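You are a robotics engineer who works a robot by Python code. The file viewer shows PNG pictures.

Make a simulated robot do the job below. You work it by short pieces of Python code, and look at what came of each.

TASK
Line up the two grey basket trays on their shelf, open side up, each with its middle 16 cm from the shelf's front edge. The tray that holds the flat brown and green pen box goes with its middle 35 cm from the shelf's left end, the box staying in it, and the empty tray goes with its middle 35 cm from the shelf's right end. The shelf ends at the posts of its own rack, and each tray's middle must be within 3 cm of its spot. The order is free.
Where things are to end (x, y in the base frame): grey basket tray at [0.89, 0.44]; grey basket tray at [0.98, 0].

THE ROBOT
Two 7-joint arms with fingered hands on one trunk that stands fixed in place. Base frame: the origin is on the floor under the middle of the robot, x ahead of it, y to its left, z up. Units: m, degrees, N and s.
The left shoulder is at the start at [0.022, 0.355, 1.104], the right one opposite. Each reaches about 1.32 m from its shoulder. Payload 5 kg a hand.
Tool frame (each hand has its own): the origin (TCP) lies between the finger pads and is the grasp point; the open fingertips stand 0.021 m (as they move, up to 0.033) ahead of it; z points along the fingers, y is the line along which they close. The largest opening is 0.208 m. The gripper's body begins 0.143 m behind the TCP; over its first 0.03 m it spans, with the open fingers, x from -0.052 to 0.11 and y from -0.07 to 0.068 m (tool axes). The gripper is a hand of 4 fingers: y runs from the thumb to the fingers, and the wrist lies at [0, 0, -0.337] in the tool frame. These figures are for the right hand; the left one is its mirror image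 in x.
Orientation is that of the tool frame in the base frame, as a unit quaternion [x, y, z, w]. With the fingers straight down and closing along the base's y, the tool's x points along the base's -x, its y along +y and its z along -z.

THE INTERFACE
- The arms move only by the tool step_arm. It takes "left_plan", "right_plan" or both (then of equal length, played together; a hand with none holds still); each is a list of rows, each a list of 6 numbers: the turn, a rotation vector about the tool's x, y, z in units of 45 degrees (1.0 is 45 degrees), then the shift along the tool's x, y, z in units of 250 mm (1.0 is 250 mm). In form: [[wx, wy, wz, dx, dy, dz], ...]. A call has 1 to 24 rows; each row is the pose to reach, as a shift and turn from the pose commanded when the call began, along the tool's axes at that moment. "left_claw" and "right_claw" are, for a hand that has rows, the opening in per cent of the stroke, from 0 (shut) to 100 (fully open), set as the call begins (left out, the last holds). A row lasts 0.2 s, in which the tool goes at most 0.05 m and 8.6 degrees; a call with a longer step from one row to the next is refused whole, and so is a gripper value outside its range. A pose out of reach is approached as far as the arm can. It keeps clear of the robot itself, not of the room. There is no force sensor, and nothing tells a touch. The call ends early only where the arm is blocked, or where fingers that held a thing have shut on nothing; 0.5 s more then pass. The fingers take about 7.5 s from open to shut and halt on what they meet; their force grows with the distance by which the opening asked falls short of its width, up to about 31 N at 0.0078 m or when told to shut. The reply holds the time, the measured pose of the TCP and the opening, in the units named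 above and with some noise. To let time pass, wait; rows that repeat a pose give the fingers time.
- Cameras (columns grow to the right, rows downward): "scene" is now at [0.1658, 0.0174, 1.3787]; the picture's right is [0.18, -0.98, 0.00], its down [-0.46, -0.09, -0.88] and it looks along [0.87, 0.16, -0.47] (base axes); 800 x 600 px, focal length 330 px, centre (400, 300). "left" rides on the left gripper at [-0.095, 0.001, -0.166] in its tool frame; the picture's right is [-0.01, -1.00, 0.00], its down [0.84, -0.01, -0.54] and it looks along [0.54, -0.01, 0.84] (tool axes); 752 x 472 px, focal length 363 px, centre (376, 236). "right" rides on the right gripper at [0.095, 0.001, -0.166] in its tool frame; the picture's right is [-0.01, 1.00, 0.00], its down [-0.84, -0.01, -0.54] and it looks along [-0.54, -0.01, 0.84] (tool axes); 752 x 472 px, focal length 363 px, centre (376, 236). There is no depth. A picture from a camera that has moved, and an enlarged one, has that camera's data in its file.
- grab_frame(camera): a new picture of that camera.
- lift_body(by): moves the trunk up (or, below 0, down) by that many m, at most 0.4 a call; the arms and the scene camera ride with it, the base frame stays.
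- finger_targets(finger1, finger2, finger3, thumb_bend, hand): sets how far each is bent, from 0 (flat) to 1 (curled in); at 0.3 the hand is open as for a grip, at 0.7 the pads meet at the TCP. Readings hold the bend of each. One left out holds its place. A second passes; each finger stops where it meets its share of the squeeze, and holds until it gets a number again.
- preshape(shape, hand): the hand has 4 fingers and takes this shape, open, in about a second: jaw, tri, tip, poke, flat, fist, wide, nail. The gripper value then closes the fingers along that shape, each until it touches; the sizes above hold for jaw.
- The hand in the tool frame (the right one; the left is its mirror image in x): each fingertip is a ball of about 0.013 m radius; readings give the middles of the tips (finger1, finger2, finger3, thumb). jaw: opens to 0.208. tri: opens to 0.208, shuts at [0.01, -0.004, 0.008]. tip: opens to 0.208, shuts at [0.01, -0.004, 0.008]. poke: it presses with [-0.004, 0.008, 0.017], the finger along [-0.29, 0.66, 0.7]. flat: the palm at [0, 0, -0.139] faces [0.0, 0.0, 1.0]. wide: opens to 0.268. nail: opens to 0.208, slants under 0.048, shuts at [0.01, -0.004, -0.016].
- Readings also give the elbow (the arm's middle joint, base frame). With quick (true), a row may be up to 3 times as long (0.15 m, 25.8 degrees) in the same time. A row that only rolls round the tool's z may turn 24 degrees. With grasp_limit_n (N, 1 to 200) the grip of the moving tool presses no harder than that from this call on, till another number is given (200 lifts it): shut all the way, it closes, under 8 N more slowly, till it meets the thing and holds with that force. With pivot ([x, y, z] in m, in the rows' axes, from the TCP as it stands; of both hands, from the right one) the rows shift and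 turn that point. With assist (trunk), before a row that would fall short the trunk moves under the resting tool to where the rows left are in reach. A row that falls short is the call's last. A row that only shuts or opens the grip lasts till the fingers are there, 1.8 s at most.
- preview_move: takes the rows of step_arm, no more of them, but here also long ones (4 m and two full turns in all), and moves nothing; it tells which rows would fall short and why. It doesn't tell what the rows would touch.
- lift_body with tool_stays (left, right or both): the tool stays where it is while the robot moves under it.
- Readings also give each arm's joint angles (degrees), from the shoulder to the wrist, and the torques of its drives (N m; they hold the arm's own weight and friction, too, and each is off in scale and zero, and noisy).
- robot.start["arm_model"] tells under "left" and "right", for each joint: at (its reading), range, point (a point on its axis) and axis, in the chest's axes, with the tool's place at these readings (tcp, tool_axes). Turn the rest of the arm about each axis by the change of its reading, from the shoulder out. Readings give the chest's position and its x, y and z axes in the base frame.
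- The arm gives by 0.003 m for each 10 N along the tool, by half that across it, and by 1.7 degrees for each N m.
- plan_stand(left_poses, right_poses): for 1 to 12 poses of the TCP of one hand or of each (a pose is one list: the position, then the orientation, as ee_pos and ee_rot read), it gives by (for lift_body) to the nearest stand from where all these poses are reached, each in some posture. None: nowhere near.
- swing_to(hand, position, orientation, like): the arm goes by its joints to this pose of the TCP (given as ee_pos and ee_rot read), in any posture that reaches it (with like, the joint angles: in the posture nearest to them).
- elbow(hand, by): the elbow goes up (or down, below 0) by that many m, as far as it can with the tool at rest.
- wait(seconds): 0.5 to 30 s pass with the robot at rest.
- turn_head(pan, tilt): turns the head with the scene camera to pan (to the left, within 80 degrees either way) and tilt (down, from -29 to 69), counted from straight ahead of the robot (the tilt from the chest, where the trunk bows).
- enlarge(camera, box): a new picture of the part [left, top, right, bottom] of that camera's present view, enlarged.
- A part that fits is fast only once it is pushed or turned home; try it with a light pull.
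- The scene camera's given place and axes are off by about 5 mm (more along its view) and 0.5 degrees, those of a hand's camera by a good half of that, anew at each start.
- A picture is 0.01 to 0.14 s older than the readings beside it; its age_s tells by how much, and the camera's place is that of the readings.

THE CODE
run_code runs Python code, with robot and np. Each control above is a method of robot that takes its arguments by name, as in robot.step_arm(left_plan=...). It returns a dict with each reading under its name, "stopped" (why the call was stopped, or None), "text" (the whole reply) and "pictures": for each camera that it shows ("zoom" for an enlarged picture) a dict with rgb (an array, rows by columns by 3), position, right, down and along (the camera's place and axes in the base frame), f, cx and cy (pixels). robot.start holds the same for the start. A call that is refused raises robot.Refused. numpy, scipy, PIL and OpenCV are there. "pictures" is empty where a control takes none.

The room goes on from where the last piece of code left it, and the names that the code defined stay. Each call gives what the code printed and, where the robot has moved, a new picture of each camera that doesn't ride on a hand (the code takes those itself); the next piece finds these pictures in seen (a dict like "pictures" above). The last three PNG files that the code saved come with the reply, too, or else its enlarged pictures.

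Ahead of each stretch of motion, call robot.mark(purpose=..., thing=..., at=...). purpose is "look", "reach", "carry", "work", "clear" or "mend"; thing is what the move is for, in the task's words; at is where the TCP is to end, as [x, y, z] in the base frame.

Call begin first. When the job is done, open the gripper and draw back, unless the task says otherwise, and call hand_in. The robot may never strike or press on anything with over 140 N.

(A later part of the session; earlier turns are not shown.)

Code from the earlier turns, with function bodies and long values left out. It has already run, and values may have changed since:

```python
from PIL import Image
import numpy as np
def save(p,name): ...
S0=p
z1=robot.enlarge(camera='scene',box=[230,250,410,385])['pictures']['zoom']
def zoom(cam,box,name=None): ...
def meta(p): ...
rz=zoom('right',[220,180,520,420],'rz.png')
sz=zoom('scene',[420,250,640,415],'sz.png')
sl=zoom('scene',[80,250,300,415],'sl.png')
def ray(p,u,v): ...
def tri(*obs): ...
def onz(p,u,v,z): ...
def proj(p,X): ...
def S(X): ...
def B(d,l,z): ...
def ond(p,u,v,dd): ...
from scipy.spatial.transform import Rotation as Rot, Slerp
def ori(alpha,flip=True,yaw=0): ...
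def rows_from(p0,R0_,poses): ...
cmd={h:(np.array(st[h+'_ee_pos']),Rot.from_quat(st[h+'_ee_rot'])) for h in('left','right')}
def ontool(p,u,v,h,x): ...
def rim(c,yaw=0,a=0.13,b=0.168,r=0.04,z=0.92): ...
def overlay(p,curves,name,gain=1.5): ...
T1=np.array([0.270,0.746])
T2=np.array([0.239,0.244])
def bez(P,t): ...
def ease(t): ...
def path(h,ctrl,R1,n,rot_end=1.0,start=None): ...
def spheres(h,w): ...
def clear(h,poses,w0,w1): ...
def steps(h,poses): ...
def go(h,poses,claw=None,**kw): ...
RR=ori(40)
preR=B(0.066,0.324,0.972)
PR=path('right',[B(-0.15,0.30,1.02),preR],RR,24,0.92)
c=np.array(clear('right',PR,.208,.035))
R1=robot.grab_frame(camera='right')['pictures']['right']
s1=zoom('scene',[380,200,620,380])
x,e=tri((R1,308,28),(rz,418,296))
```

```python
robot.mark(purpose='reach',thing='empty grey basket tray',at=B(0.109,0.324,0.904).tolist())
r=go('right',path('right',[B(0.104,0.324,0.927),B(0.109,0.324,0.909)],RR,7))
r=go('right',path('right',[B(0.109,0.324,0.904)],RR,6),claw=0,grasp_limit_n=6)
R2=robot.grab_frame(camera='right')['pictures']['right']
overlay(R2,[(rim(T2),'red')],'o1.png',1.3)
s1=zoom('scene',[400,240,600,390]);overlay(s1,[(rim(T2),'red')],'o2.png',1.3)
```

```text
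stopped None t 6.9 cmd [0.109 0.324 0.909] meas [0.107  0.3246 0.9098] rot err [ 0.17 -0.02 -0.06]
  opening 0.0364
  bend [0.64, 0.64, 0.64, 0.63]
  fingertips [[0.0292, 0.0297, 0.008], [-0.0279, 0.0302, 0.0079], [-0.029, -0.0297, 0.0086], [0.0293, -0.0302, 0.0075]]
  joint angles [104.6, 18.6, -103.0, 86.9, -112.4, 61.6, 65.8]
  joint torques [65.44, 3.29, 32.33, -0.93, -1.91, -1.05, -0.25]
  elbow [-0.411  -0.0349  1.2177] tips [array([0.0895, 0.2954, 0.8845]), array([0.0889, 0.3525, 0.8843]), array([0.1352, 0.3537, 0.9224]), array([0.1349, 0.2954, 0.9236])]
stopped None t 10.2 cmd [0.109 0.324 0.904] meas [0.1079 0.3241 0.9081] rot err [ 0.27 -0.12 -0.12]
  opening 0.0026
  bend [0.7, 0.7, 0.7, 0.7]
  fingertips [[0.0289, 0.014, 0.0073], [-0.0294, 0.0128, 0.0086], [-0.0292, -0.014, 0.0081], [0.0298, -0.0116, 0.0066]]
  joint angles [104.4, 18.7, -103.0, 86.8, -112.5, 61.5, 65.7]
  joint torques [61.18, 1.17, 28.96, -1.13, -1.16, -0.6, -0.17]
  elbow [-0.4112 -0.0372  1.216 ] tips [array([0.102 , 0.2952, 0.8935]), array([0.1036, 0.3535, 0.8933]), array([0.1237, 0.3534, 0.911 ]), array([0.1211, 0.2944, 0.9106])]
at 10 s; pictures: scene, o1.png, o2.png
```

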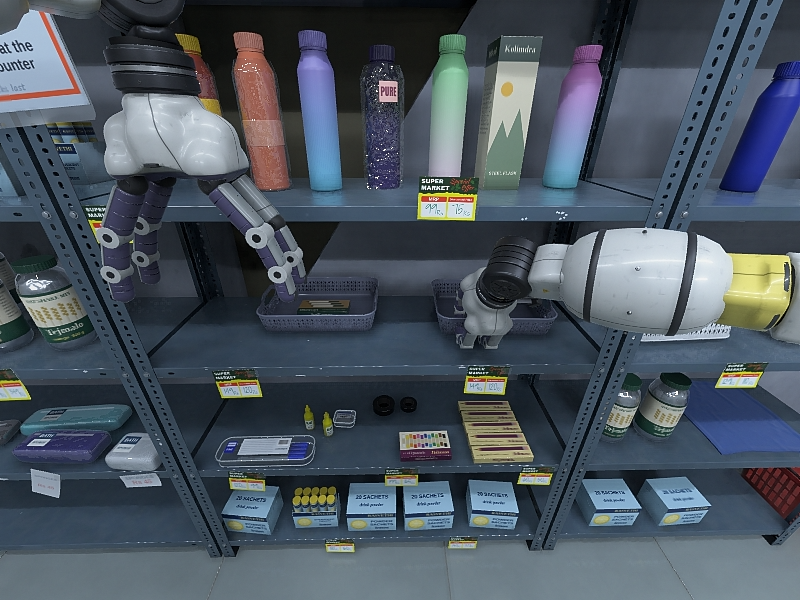

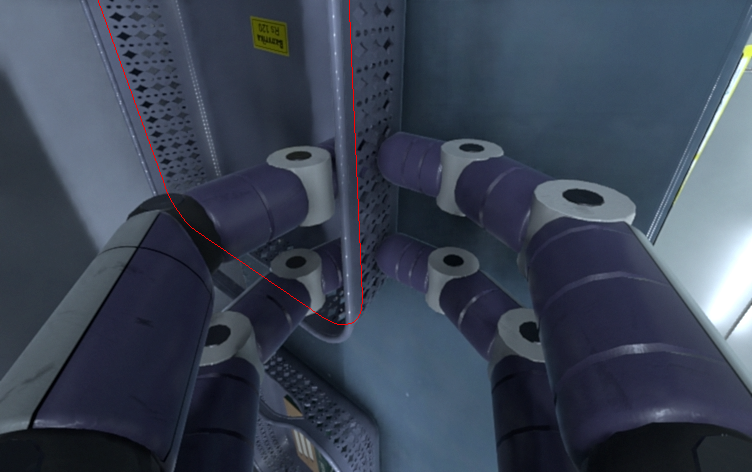

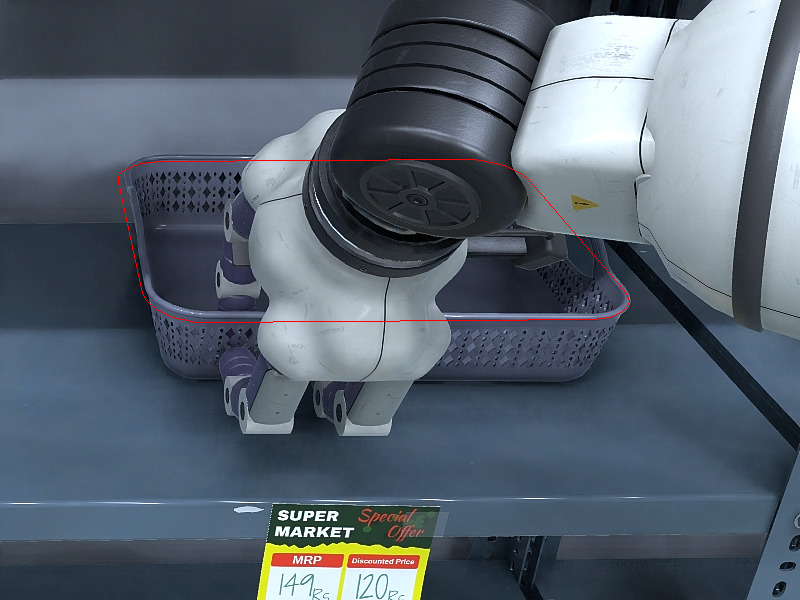

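```python
endR=B(0.020,0.428,0.910)
robot.mark(purpose='carry',thing='empty grey basket tray',at=endR.tolist())
r=go('right',path('right',[B(0.107,0.326,0.912),B(0.065,0.376,0.910),endR],RR,14))
T2g=np.array([0.155,0.347]);T1g=np.array([0.155,0.794])
R3=robot.grab_frame(camera='right')['pictures']['right']
overlay(R3,[(rim(T2g),'lime')],'o1.png',1.3)
s1=zoom('scene',[365,250,565,400]);overlay(s1,[(rim(T2g),'lime')],'o2.png',1.3)
```

```text
stopped None t 13.4 cmd [0.02  0.428 0.91 ] meas [0.0197 0.4295 0.9094] rot err [ 0.17 -0.02 -0.06]
  opening 0.0026
  bend [0.69, 0.7, 0.7, 0.7]
  fingertips [[0.0287, 0.0146, 0.0073], [-0.0294, 0.0128, 0.0086], [-0.0292, -0.014, 0.0081], [0.0298, -0.0116, 0.0066]]
  joint angles [107.1, 13.5, -102.6, 97.1, -114.8, 68.6, 80.1]
  joint torques [61.93, 4.85, 32.9, -3.59, -2.48, -0.27, -0.23]
  elbow [-0.4017  0.0081  1.2395] tips [array([0.0132, 0.4008, 0.8944]), array([0.0154, 0.4589, 0.8946]), array([0.0356, 0.4587, 0.9122]), array([0.0328, 0.3997, 0.9119])]
at 13 s; pictures: scene, o1.png, o2.png
```

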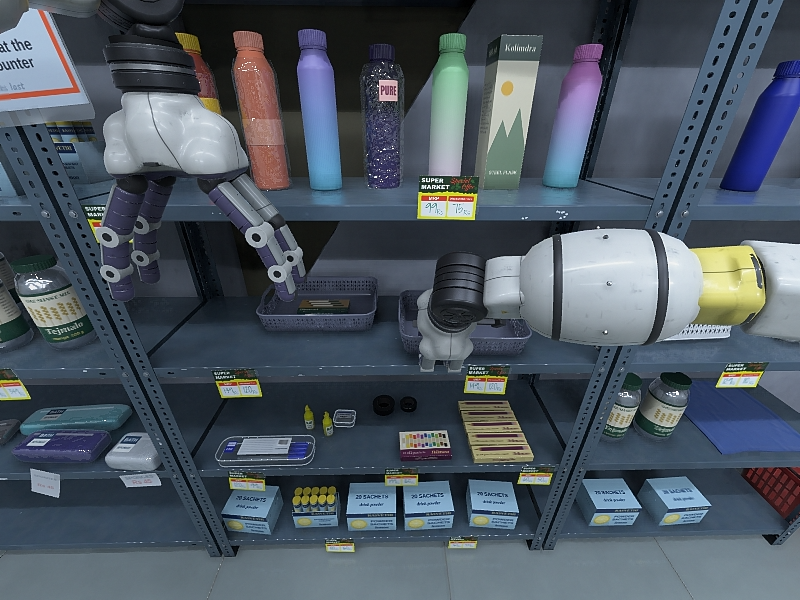

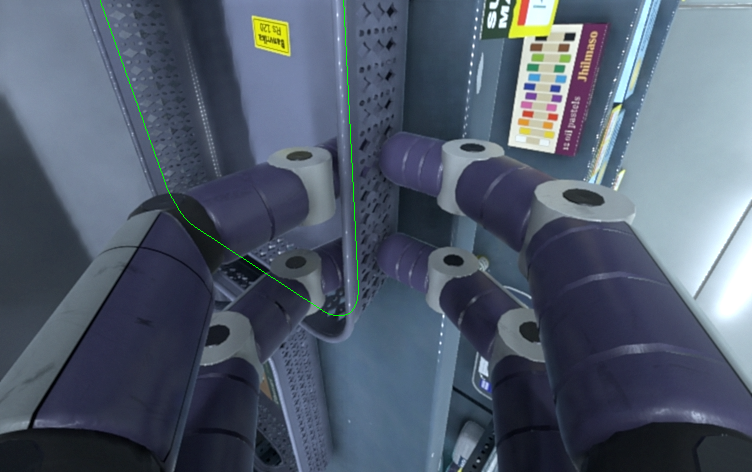

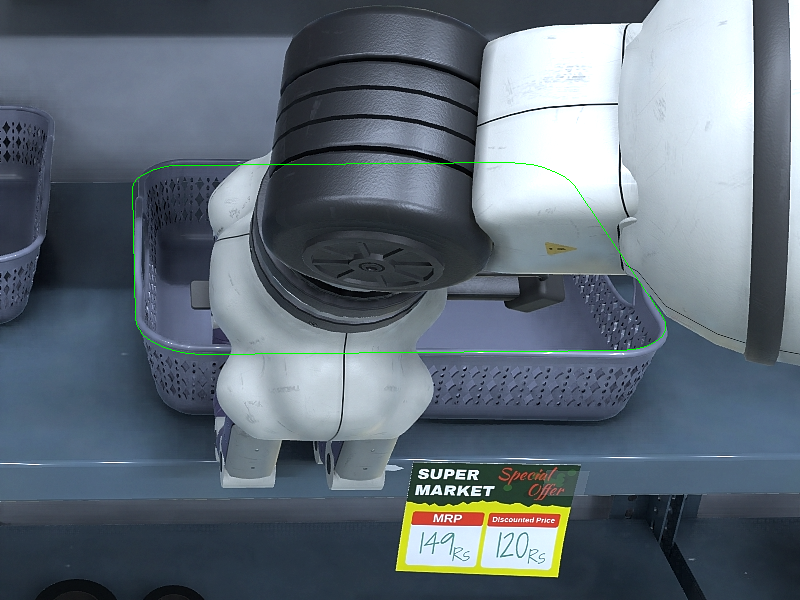

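```python
outR=B(-0.17,0.20,1.05)
PO=path('right',[B(0.010,0.428,0.965),B(-0.08,0.42,1.02),outR],RR,14)
print(np.array(clear('right',PO,.036,.208)).min(0),steps('right',PO))
print(robot.preview_move(right_plan=rows_from(*cmd['right'],PO))['text'])
robot.mark(purpose='clear',thing='empty grey basket tray',at=outR.tolist())
r=go('right',[cmd['right']],claw=17)
assert r['right_opening']>0.028
r=go('right',PO,claw=100)
s1=zoom('scene',[365,250,565,400]);overlay(s1,[(rim(T2g),'lime')],'o2.png',1.3)
RL=ori(44)
preL=B(0.091,0.798,0.969)
PL=path('left',[B(-0.16,0.80,1.00),preL],RL,24,0.9)
print(steps('left',PL));print(np.array(clear('left',PL,.208,.035)).T)
print(robot.preview_move(left_plan=rows_from(*cmd['left'],PL))['text'])
```

```text
[0.086 0.004] (np.float64(0.04463444547663963), np.float64(4.567723904601744e-15))
every row is in reach
right fingertips at the last pose, as now bent (base frame): [[0.692, -0.235, 1.034], [0.682, -0.177, 1.036], [0.702, -0.173, 1.053], [0.712, -0.23, 1.052]]
stopped None t 14.5 cmd [0.02  0.428 0.91 ] meas [0.0204 0.4292 0.9112] rot err [ 0.25 -0.09 -0.04]
  opening 0.0367
  bend [0.63, 0.63, 0.63, 0.63]
  fingertips [[0.0288, 0.031, 0.0084], [-0.0297, 0.031, 0.0081], [-0.0293, -0.0293, 0.0082], [0.0288, -0.0306, 0.0078]]
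  joint angles [107.1, 13.6, -102.6, 97.2, -115.0, 68.5, 80.2]
  joint torques [60.83, 5.03, 32.9, -3.52, -2.46, -0.18, -0.13]
  elbow [-0.3997  0.0076  1.2392] tips [array([0.0022, 0.4004, 0.8847]), array([0.0019, 0.4589, 0.885 ]), array([0.048 , 0.4585, 0.9239]), array([0.0488, 0.4004, 0.925 ])]
stopped None t 17.8 cmd [-0.17  0.2   1.05] meas [-0.1701  0.1996  1.0524] rot err [ 0.27 -0.44 -0.08]
  opening 0.2069
  bend [0.3, 0.3, 0.3, 0.3]
  fingertips [[0.0302, 0.1168, 0.0092], [-0.028, 0.1159, 0.0098], [-0.029, -0.1162, 0.0078], [0.0286, -0.1159, 0.0076]]
  joint angles [119.8, 47.3, -96.0, 126.0, -102.4, 75.4, 70.7]
  joint torques [46.48, -5.46, 28.98, -6.43, -2.25, -0.73, -0.3]
  elbow [-0.6086 -0.2216  1.2815] tips [array([-0.2531,  0.1693,  0.9697]), array([-0.2524,  0.2275,  0.9701]), array([-0.0766,  0.2288,  1.1217]), array([-0.0766,  0.1712,  1.1214])]
(np.float64(0.02282177462310497), np.float64(6.820601933216097))
[[0.055 0.056 0.058 0.061 0.064 0.067 0.071 0.075 0.079 0.073 0.07  0.068
  0.07  0.07  0.064 0.059 0.056 0.054 0.054 0.055 0.053 0.048 0.044 0.043]
 [0.321 0.316 0.308 0.298 0.286 0.273 0.259 0.244 0.229 0.211 0.192 0.171
  0.15  0.128 0.106 0.085 0.066 0.052 0.045 0.044 0.043 0.043 0.044 0.046]]
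every row is in reach
left fingertips at the last pose, as now bent (base frame): [[0.746, 0.445, 0.882], [0.758, 0.389, 0.882], [0.923, 0.423, 1.044], [0.911, 0.48, 1.044]]
at 18 s; pictures: scene, o2.png
```

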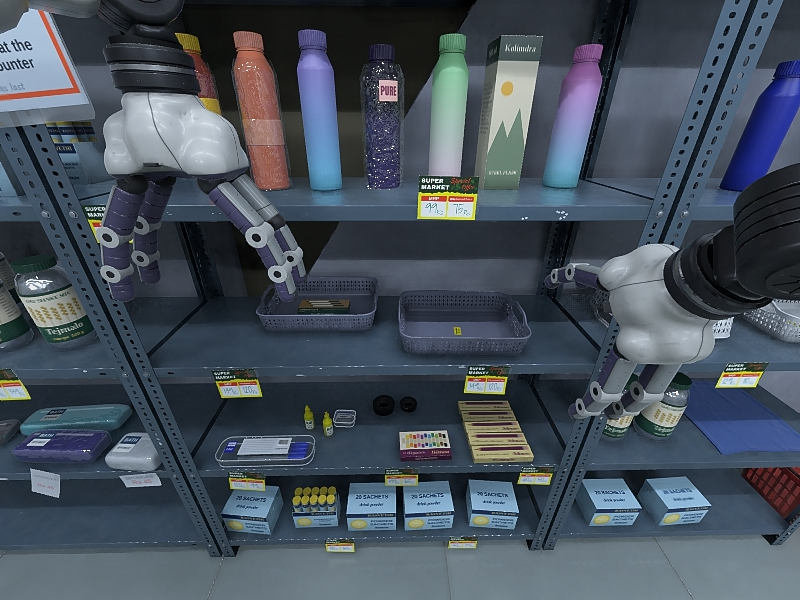

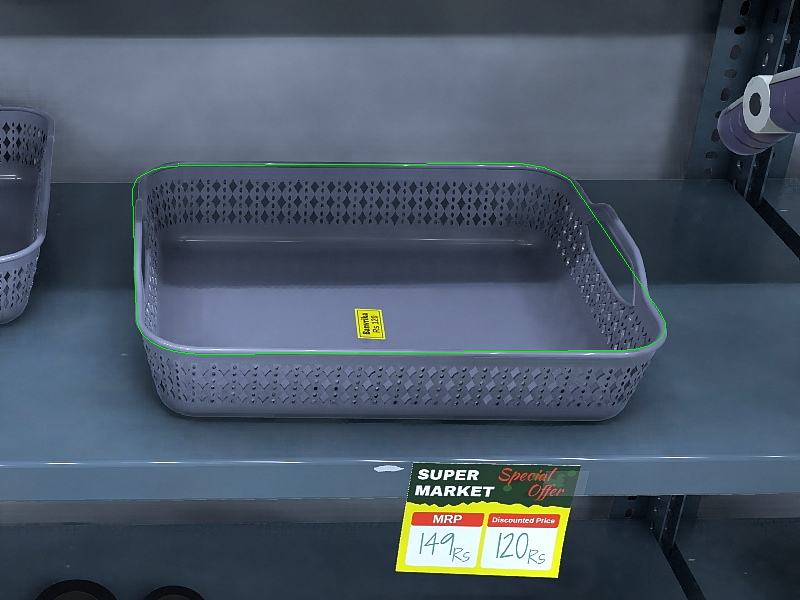

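```python
robot.mark(purpose='reach',thing='grey basket tray with the pen box',at=B(0.136,0.798,0.907).tolist())
r=go('left',PL,claw=17)
L1=robot.grab_frame(camera='left')['pictures']['left']
overlay(L1,[(rim(T1),'red'),([B(-.003,l,.862) for l in np.linspace(.3,.88,9)],'yellow')],'o1.png',1.5)
s1=zoom('scene',[200,220,440,400]);overlay(s1,[(rim(T1),'red')],'o2.png',1.3)
```

```text
stopped None t 22.8 cmd [0.091 0.798 0.969] meas [0.0896 0.7979 0.967 ] rot err [-0.34 -0.12  0.11]
  opening 0.0339
  bend [0.63, 0.63, 0.63, 0.64]
  fingertips [[-0.0291, 0.0299, 0.0087], [0.0286, 0.0302, 0.0094], [0.0293, -0.0306, 0.0082], [-0.0287, -0.0305, 0.0092]]
  joint angles [-40.0, 134.6, 39.4, 115.3, -111.3, 54.8, 85.4]
  joint torques [49.54, 25.01, 21.97, -12.94, -3.72, -0.3, 0.2]
  elbow [-0.3854  1.1699  1.3724] tips [array([0.0739, 0.8271, 0.9401]), array([0.0742, 0.7694, 0.9393]), array([0.1174, 0.7685, 0.9821]), array([0.118 , 0.8265, 0.9815])]
at 23 s; pictures: scene, o1.png, o2.png
```

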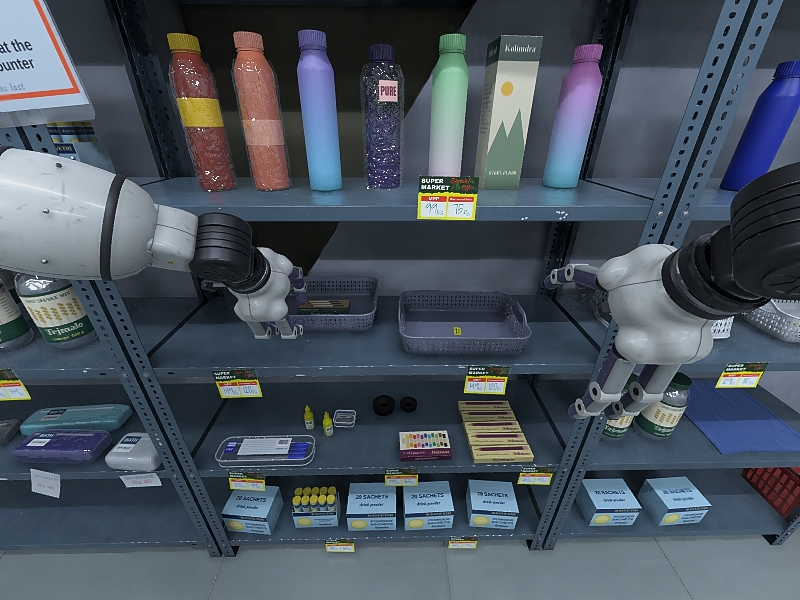

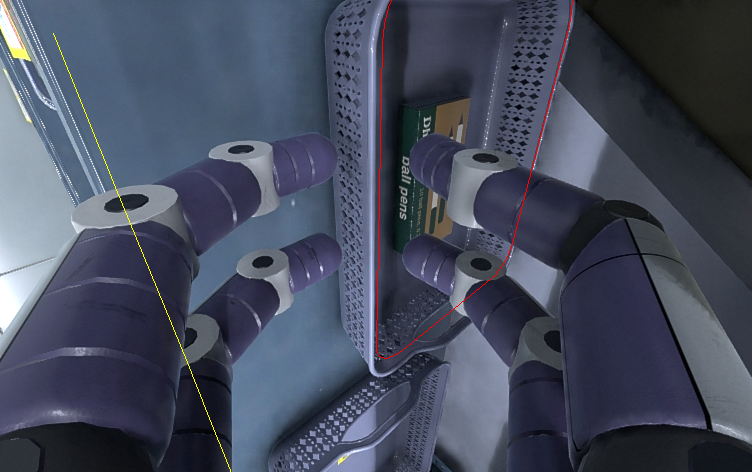

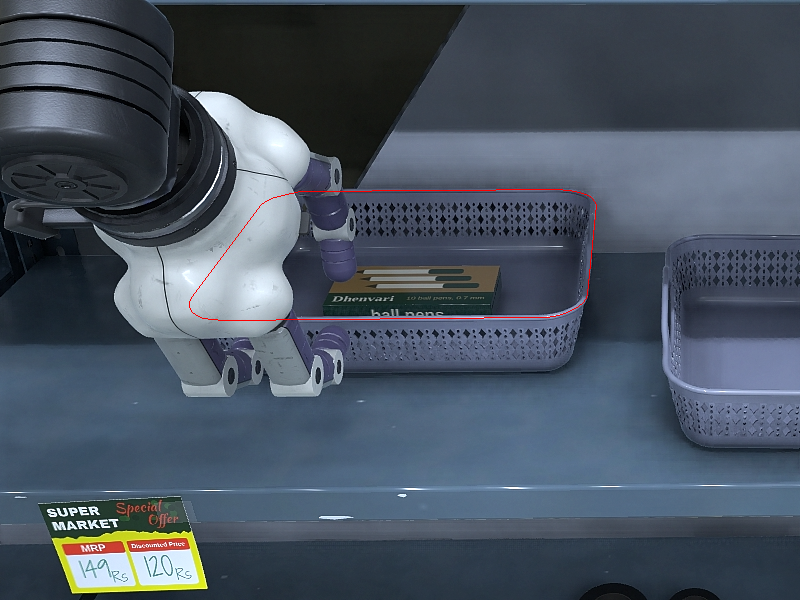

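```python
print(S(L1['position']))
for Z in(0.86,0.865): print(Z,'foot',S(onz(L1,326,40,Z)),S(onz(L1,341,320,Z)),'edge',S(onz(L1,24,10,Z)),S(onz(L1,100,180,Z)))
for Z in(0.92,0.925,0.93): print(Z,'rim',S(onz(L1,375,60,Z)),S(onz(L1,372,350,Z)),'right',S(onz(L1,400,364,Z)),'back',S(onz(L1,570,30,Z)),S(onz(L1,537,170,Z)))
for a,b in[((402,104),(297,274)),((470,97),(321,222))]:
    x,e=tri((L1,*a),(z1,*b));print('box',S(x),e)
lz=zoom('left',[0,0,320,200],'o1.png');print(meta(lz))
lz2=zoom('left',[300,0,600,190],'o2.png')
R4=robot.grab_frame(camera='right')['pictures']['right']
overlay(R4,[(rim(T1),'red'),(rim(T2g),'lime'),([B(-.003,l,.862) for l in np.linspace(.2,1.146,9)]+[B(.39,1.146,.862)],'yellow')],'o3.png',1.3)
```

```text
[-0.0263  0.8928  1.0878]
0.86 foot [0.1445 0.8714 0.86  ] [0.1449 0.6033 0.86  ] edge [-0.0092  0.8886  0.86  ] [-0.0081  0.8125  0.86  ]
0.865 foot [0.1408 0.8719 0.865 ] [0.1411 0.6097 0.865 ] edge [-0.0096  0.8887  0.865 ] [-0.0085  0.8142  0.865 ]
0.92 rim [0.134  0.8654 0.92  ] [0.1346 0.6157 0.92  ] right [0.1776 0.5576 0.92  ] back [0.4046 0.8736 0.92  ] [0.4166 0.7206 0.92  ]
0.925 rim [0.1292 0.8663 0.925 ] [0.1297 0.624  0.925 ] right [0.1716 0.5676 0.925 ] back [0.3918 0.8742 0.925 ] [0.4034 0.7258 0.925 ]
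0.93 rim [0.1244 0.8671 0.93  ] [0.1249 0.6322 0.93  ] right [0.1655 0.5775 0.93  ] back [0.3789 0.8748 0.93  ] [0.3902 0.7309 0.93  ]
box [0.2103 0.8202 0.8841] [0.0084, 0.0084]
box [0.2898 0.8195 0.8893] [0.0008, 0.0008]
{'position': array([0.6947, 0.5023, 1.0878]), 'right': array([0.7048, 0.1595, 0.6913]), 'down': array([-0.1866, -0.8984,  0.3975]), 'along': array([ 0.6844, -0.4092, -0.6035]), 'f': 853.3, 'cx': 883.6, 'cy': 554.6, 'age_s': 0.036}
at 23 s; pictures: o1.png, o2.png, o3.png
```

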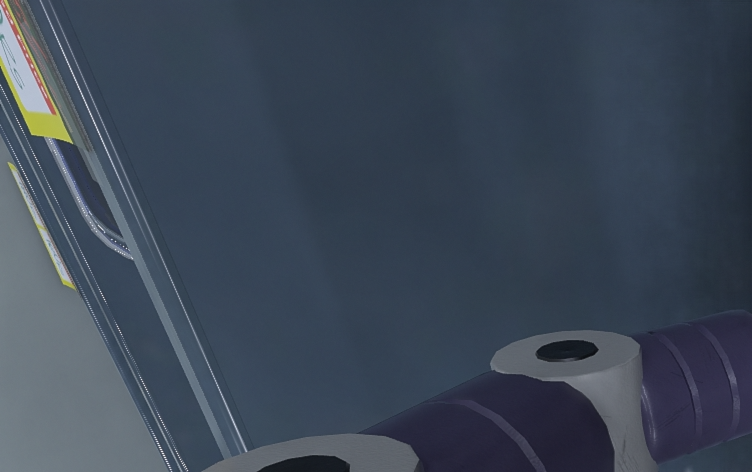

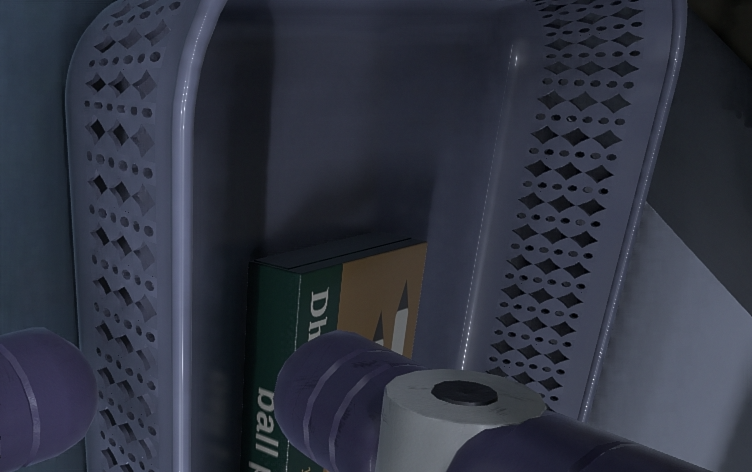

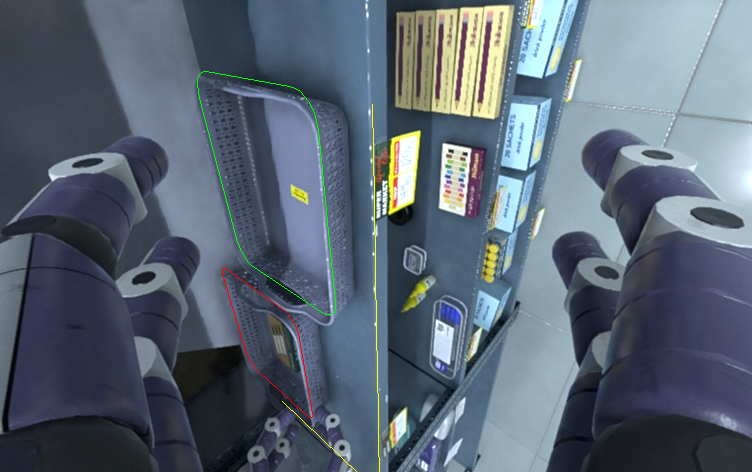

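```python
T1=np.array([0.262,0.743]);T1g=np.array([0.152,0.792])
gL=B(0.133,0.798,0.913)
robot.mark(purpose='reach',thing='grey basket tray with the pen box',at=gL.tolist())
r=go('left',path('left',[B(0.128,0.798,0.931),gL],RL,7))
r=go('left',[cmd['left']],claw=0,grasp_limit_n=7)
L2=robot.grab_frame(camera='left')['pictures']['left']
overlay(L2,[(rim(T1,z=.925),'red')],'o1.png',1.5)
s1=zoom('scene',[200,240,400,390]);overlay(s1,[(rim(T1,z=.925),'red')],'o2.png',1.3)
```

```text
stopped None t 24.5 cmd [0.133 0.798 0.913] meas [0.1312 0.7972 0.9119] rot err [-0.27 -0.04  0.07]
  opening 0.0339
  bend [0.63, 0.63, 0.63, 0.64]
  fingertips [[-0.0291, 0.0299, 0.0087], [0.0286, 0.0302, 0.0094], [0.0293, -0.0306, 0.0082], [-0.0287, -0.0305, 0.0092]]
  joint angles [-46.7, 136.7, 38.5, 110.4, -116.3, 50.6, 87.8]
  joint torques [54.36, 21.96, 22.73, -13.56, -3.52, -0.22, 0.15]
  elbow [-0.3513  1.1491  1.3475] tips [array([0.1156, 0.8263, 0.885 ]), array([0.1158, 0.7686, 0.8842]), array([0.1589, 0.7679, 0.9271]), array([0.1596, 0.8259, 0.9264])]
stopped None t 26.3 cmd [0.133 0.798 0.913] meas [0.1306 0.797  0.9116] rot err [-0.46  0.13  0.1 ]
  opening 0.0029
  bend [0.68, 0.68, 0.71, 0.7]
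  fingertips [[-0.0293, 0.019, 0.0071], [0.0288, 0.0173, 0.0079], [0.0287, -0.0103, 0.0065], [-0.0287, -0.0087, 0.0086]]
  joint angles [-46.6, 136.7, 38.5, 110.3, -115.9, 50.5, 87.4]
  joint torques [55.02, 22.08, 22.99, -13.53, -3.92, -0.04, 0.19]
  elbow [-0.3513  1.1491  1.3475] tips [array([0.1218, 0.8263, 0.8934]), array([0.1234, 0.7682, 0.894 ]), array([0.1425, 0.7683, 0.914 ]), array([0.1429, 0.8257, 0.9113])]
at 26 s; pictures: scene, o1.png, o2.png
```

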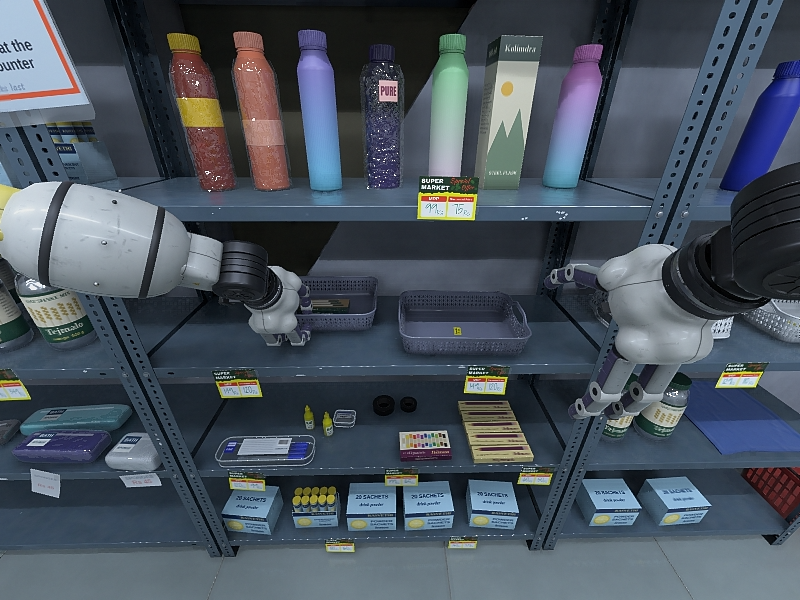

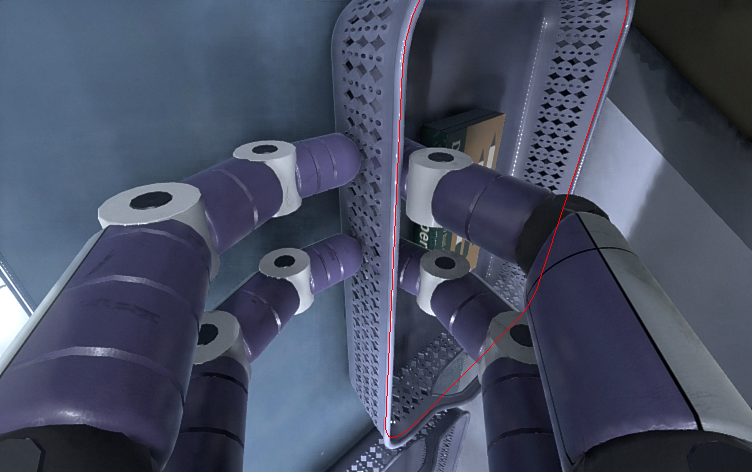

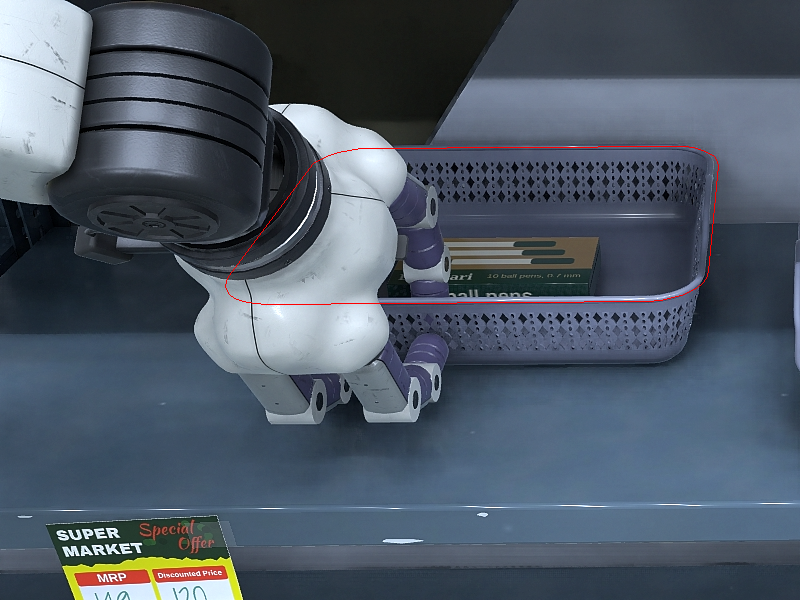

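```python
endL=B(0.133-0.110,0.798+0.048,0.9145)
robot.mark(purpose='carry',thing='grey basket tray with the pen box',at=endL.tolist())
r=go('left',path('left',[endL],RL,14))
L3=robot.grab_frame(camera='left')['pictures']['left']
overlay(L3,[(rim(T1g,z=.925),'lime')],'o1.png',1.3)
s1=zoom('scene',[180,250,400,415]);overlay(s1,[(rim(T1g,z=.925),'lime')],'o2.png',1.3)
```

```text
stopped None t 29.6 cmd [0.023  0.846  0.9145] meas [0.0227 0.8444 0.9139] rot err [-0.42 -0.05  0.08]
  opening 0.0024
  bend [0.68, 0.68, 0.71, 0.7]
  fingertips [[-0.0293, 0.019, 0.0071], [0.0285, 0.0166, 0.0078], [0.0291, -0.0111, 0.0079], [-0.0287, -0.0087, 0.0086]]
  joint angles [-37.8, 126.5, 34.2, 126.4, -120.8, 56.9, 90.5]
  joint torques [45.18, 31.41, 23.53, -11.33, -4.84, 0.18, 0.23]
  elbow [-0.4174  1.2292  1.3352] tips [array([0.0139, 0.8737, 0.8957]), array([0.0161, 0.8159, 0.8968]), array([0.0362, 0.8153, 0.9158]), array([0.035 , 0.8731, 0.9137])]
at 30 s; pictures: scene, o1.png, o2.png
```

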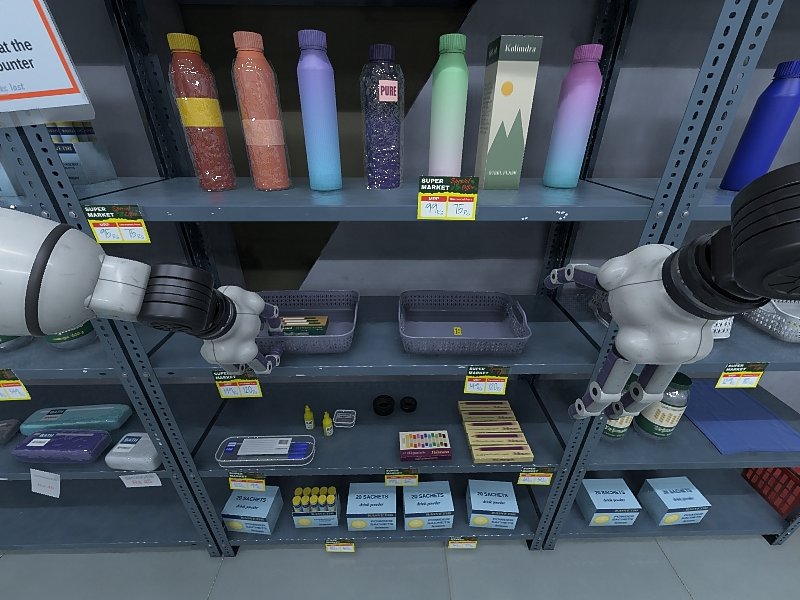

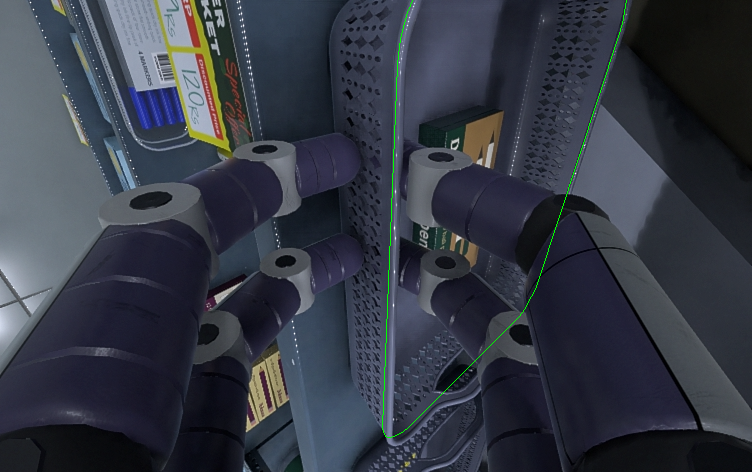

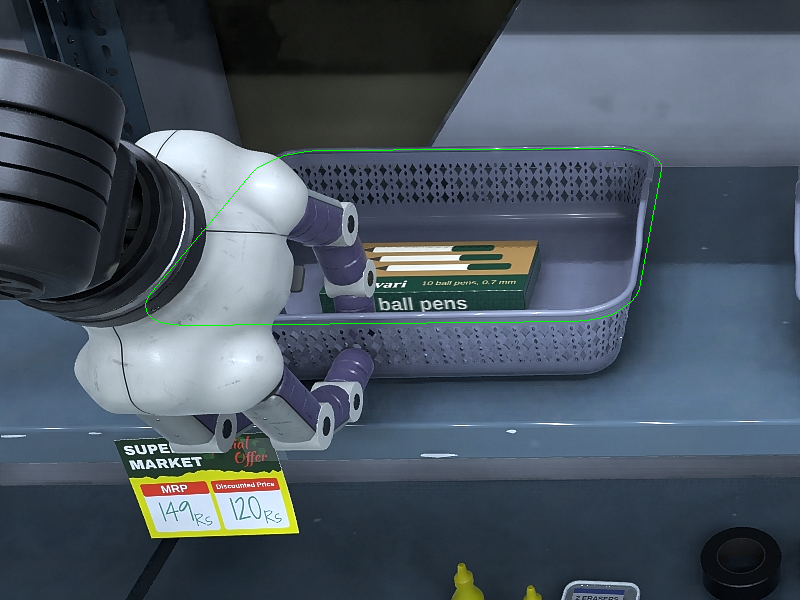

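```python
outL=B(-0.19,0.93,1.05)
p0,R0_=cmd['left'];sl_=Slerp([0,1],Rot.concatenate([R0_,ori(28)]))
ts=[np.sin(np.pi/2*i/12)**1.3 for i in range(1,13)]
PO=[(bez([p0,B(0.010,0.846,0.970),B(-0.08,0.85,1.02),outL],t),sl_(t**2)) for t in ts]
c=np.array(clear('left',PO,.036,.208));print(c.min(0),steps('left',PO),np.array(clear('left',PO,.208,.208))[:,0].min())
pv=robot.preview_move(left_plan=rows_from(*cmd['left'],PO))['text'];print(pv)
assert 'every row is in reach' in pv and steps('left',PO)[0]<0.05
robot.mark(purpose='clear',thing='grey basket tray with the pen box',at=outL.tolist())
r=go('left',[cmd['left']],claw=17)
assert r['left_opening']>0.028
r=go('left',PO,claw=100)
f1=zoom('scene',[190,260,390,410]);overlay(f1,[(rim(S([.89,.44,0])[:2],z=.925),'lime')],'o1.png',1.3)
f2=zoom('scene',[365,260,565,410]);overlay(f2,[(rim(S([.98,0,0])[:2],z=.925),'lime')],'o2.png',1.3)
F=robot.grab_frame(camera='scene')['pictures']['scene']
Image.fromarray(np.clip(np.abs(F['rgb'].astype(int)-S0['rgb'])*3,0,255).astype('uint8')).save('o3.png')
```

```text
[0.089 0.017] (np.float64(0.03340390980972808), np.float64(2.266604726697701)) 0.078
every row is in reach
left fingertips at the last pose, as now bent (base frame): [[0.508, 0.531, 1.035], [0.522, 0.475, 1.035], [0.546, 0.48, 1.048], [0.533, 0.536, 1.047]]
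stopped None t 30.7 cmd [0.023  0.846  0.9145] meas [0.0223 0.8457 0.9148] rot err [0.01 0.05 0.02]
  opening 0.0371
  bend [0.63, 0.63, 0.63, 0.63]
  fingertips [[-0.0293, 0.0319, 0.0074], [0.029, 0.0314, 0.0084], [0.0289, -0.0303, 0.0082], [-0.0288, -0.0298, 0.0076]]
  joint angles [-37.8, 126.3, 34.2, 126.6, -121.3, 57.0, 90.9]
  joint torques [42.4, 30.23, 22.02, -11.22, -3.89, -0.09, 0.13]
  elbow [-0.4203  1.2289  1.3356] tips [array([0.0045, 0.875 , 0.8873]), array([0.0055, 0.8167, 0.887 ]), array([0.0498, 0.8168, 0.93  ]), array([0.049 , 0.8745, 0.93  ])]
stopped None t 33.6 cmd [-0.19  0.93  1.05] meas [-0.1898  0.9298  1.0493] rot err [-0.38  0.18  0.02]
  opening 0.2078
  bend [0.3, 0.3, 0.3, 0.3]
  fingertips [[-0.0284, 0.117, 0.0088], [0.0282, 0.1168, 0.0079], [0.0294, -0.1169, 0.0078], [-0.0294, -0.1162, 0.0075]]
  joint angles [-5.6, 108.6, 34.9, 135.1, -81.9, 83.5, 65.2]
  joint torques [23.7, 48.27, 19.98, -15.1, -2.78, -0.85, 0.22]
  elbow [-0.5692  1.3408  1.2838] tips [array([-0.2894,  0.9582,  0.9872]), array([-0.2897,  0.9016,  0.9882]), array([-0.0827,  0.9003,  1.0967]), array([-0.0833,  0.9591,  1.0965])]
at 34 s; pictures: scene, o1.png, o2.png, o3.png
```

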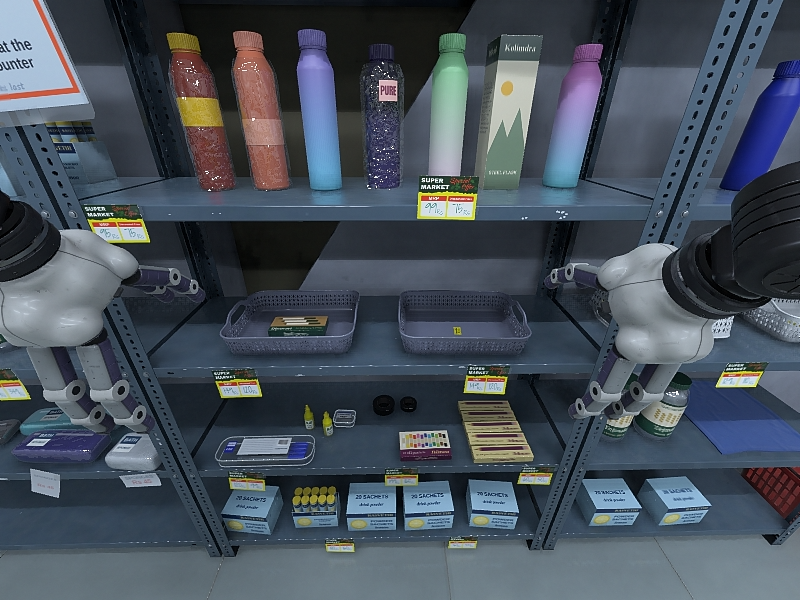

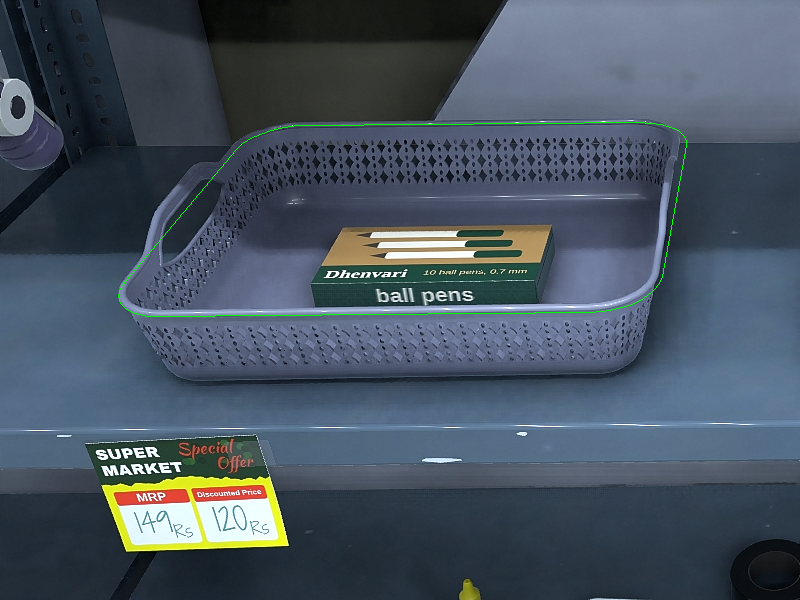

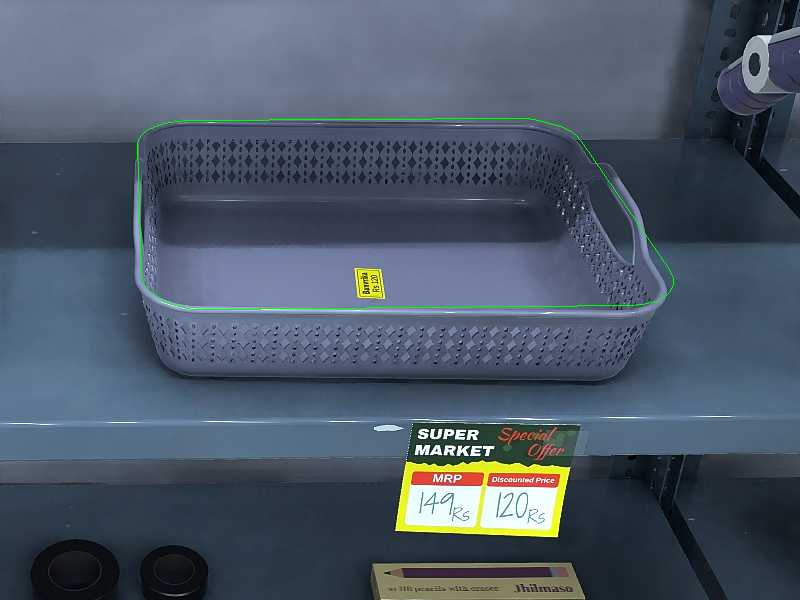

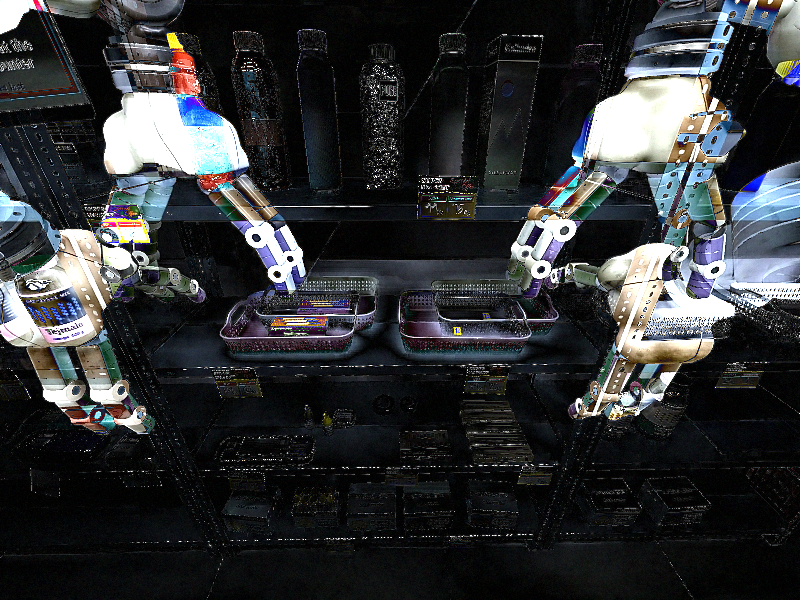

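```python
Zr,Zs=0.924,0.864
le=S(onz(sl,252,393,Zs))[1];re_=S(onz(sz,655,380,Zs))[1]
for nm,p,fr,bk,lf,rt,ed in(('pen',f1,(390,312),(470,123),(119,292),(664,270),(390,427)),('empty',f2,(400,311),(360,124),(135,270),(667,287),(300,421))):
    d=(S(onz(p,*fr,Zr))[0]+S(onz(p,*bk,Zr))[0])/2;l=(S(onz(p,*lf,Zr))[1]+S(onz(p,*rt,Zr))[1])/2
    print(nm,'base',B(d,l,0)[:2].round(3),'from edge',round(d-S(onz(p,*ed,Zs))[0],3),'from left',round(le-l,3),'from right',round(l-re_,3))
```

```text
pen base [0.894 0.44 ] from edge 0.164 from left 0.35 from right 0.788
empty base [0.975 0.005] from edge 0.157 from left 0.792 from right 0.346
at 34 s; pictures: none, as the robot has not moved
```

Request:
hand_in()

```text
Handed in.
```

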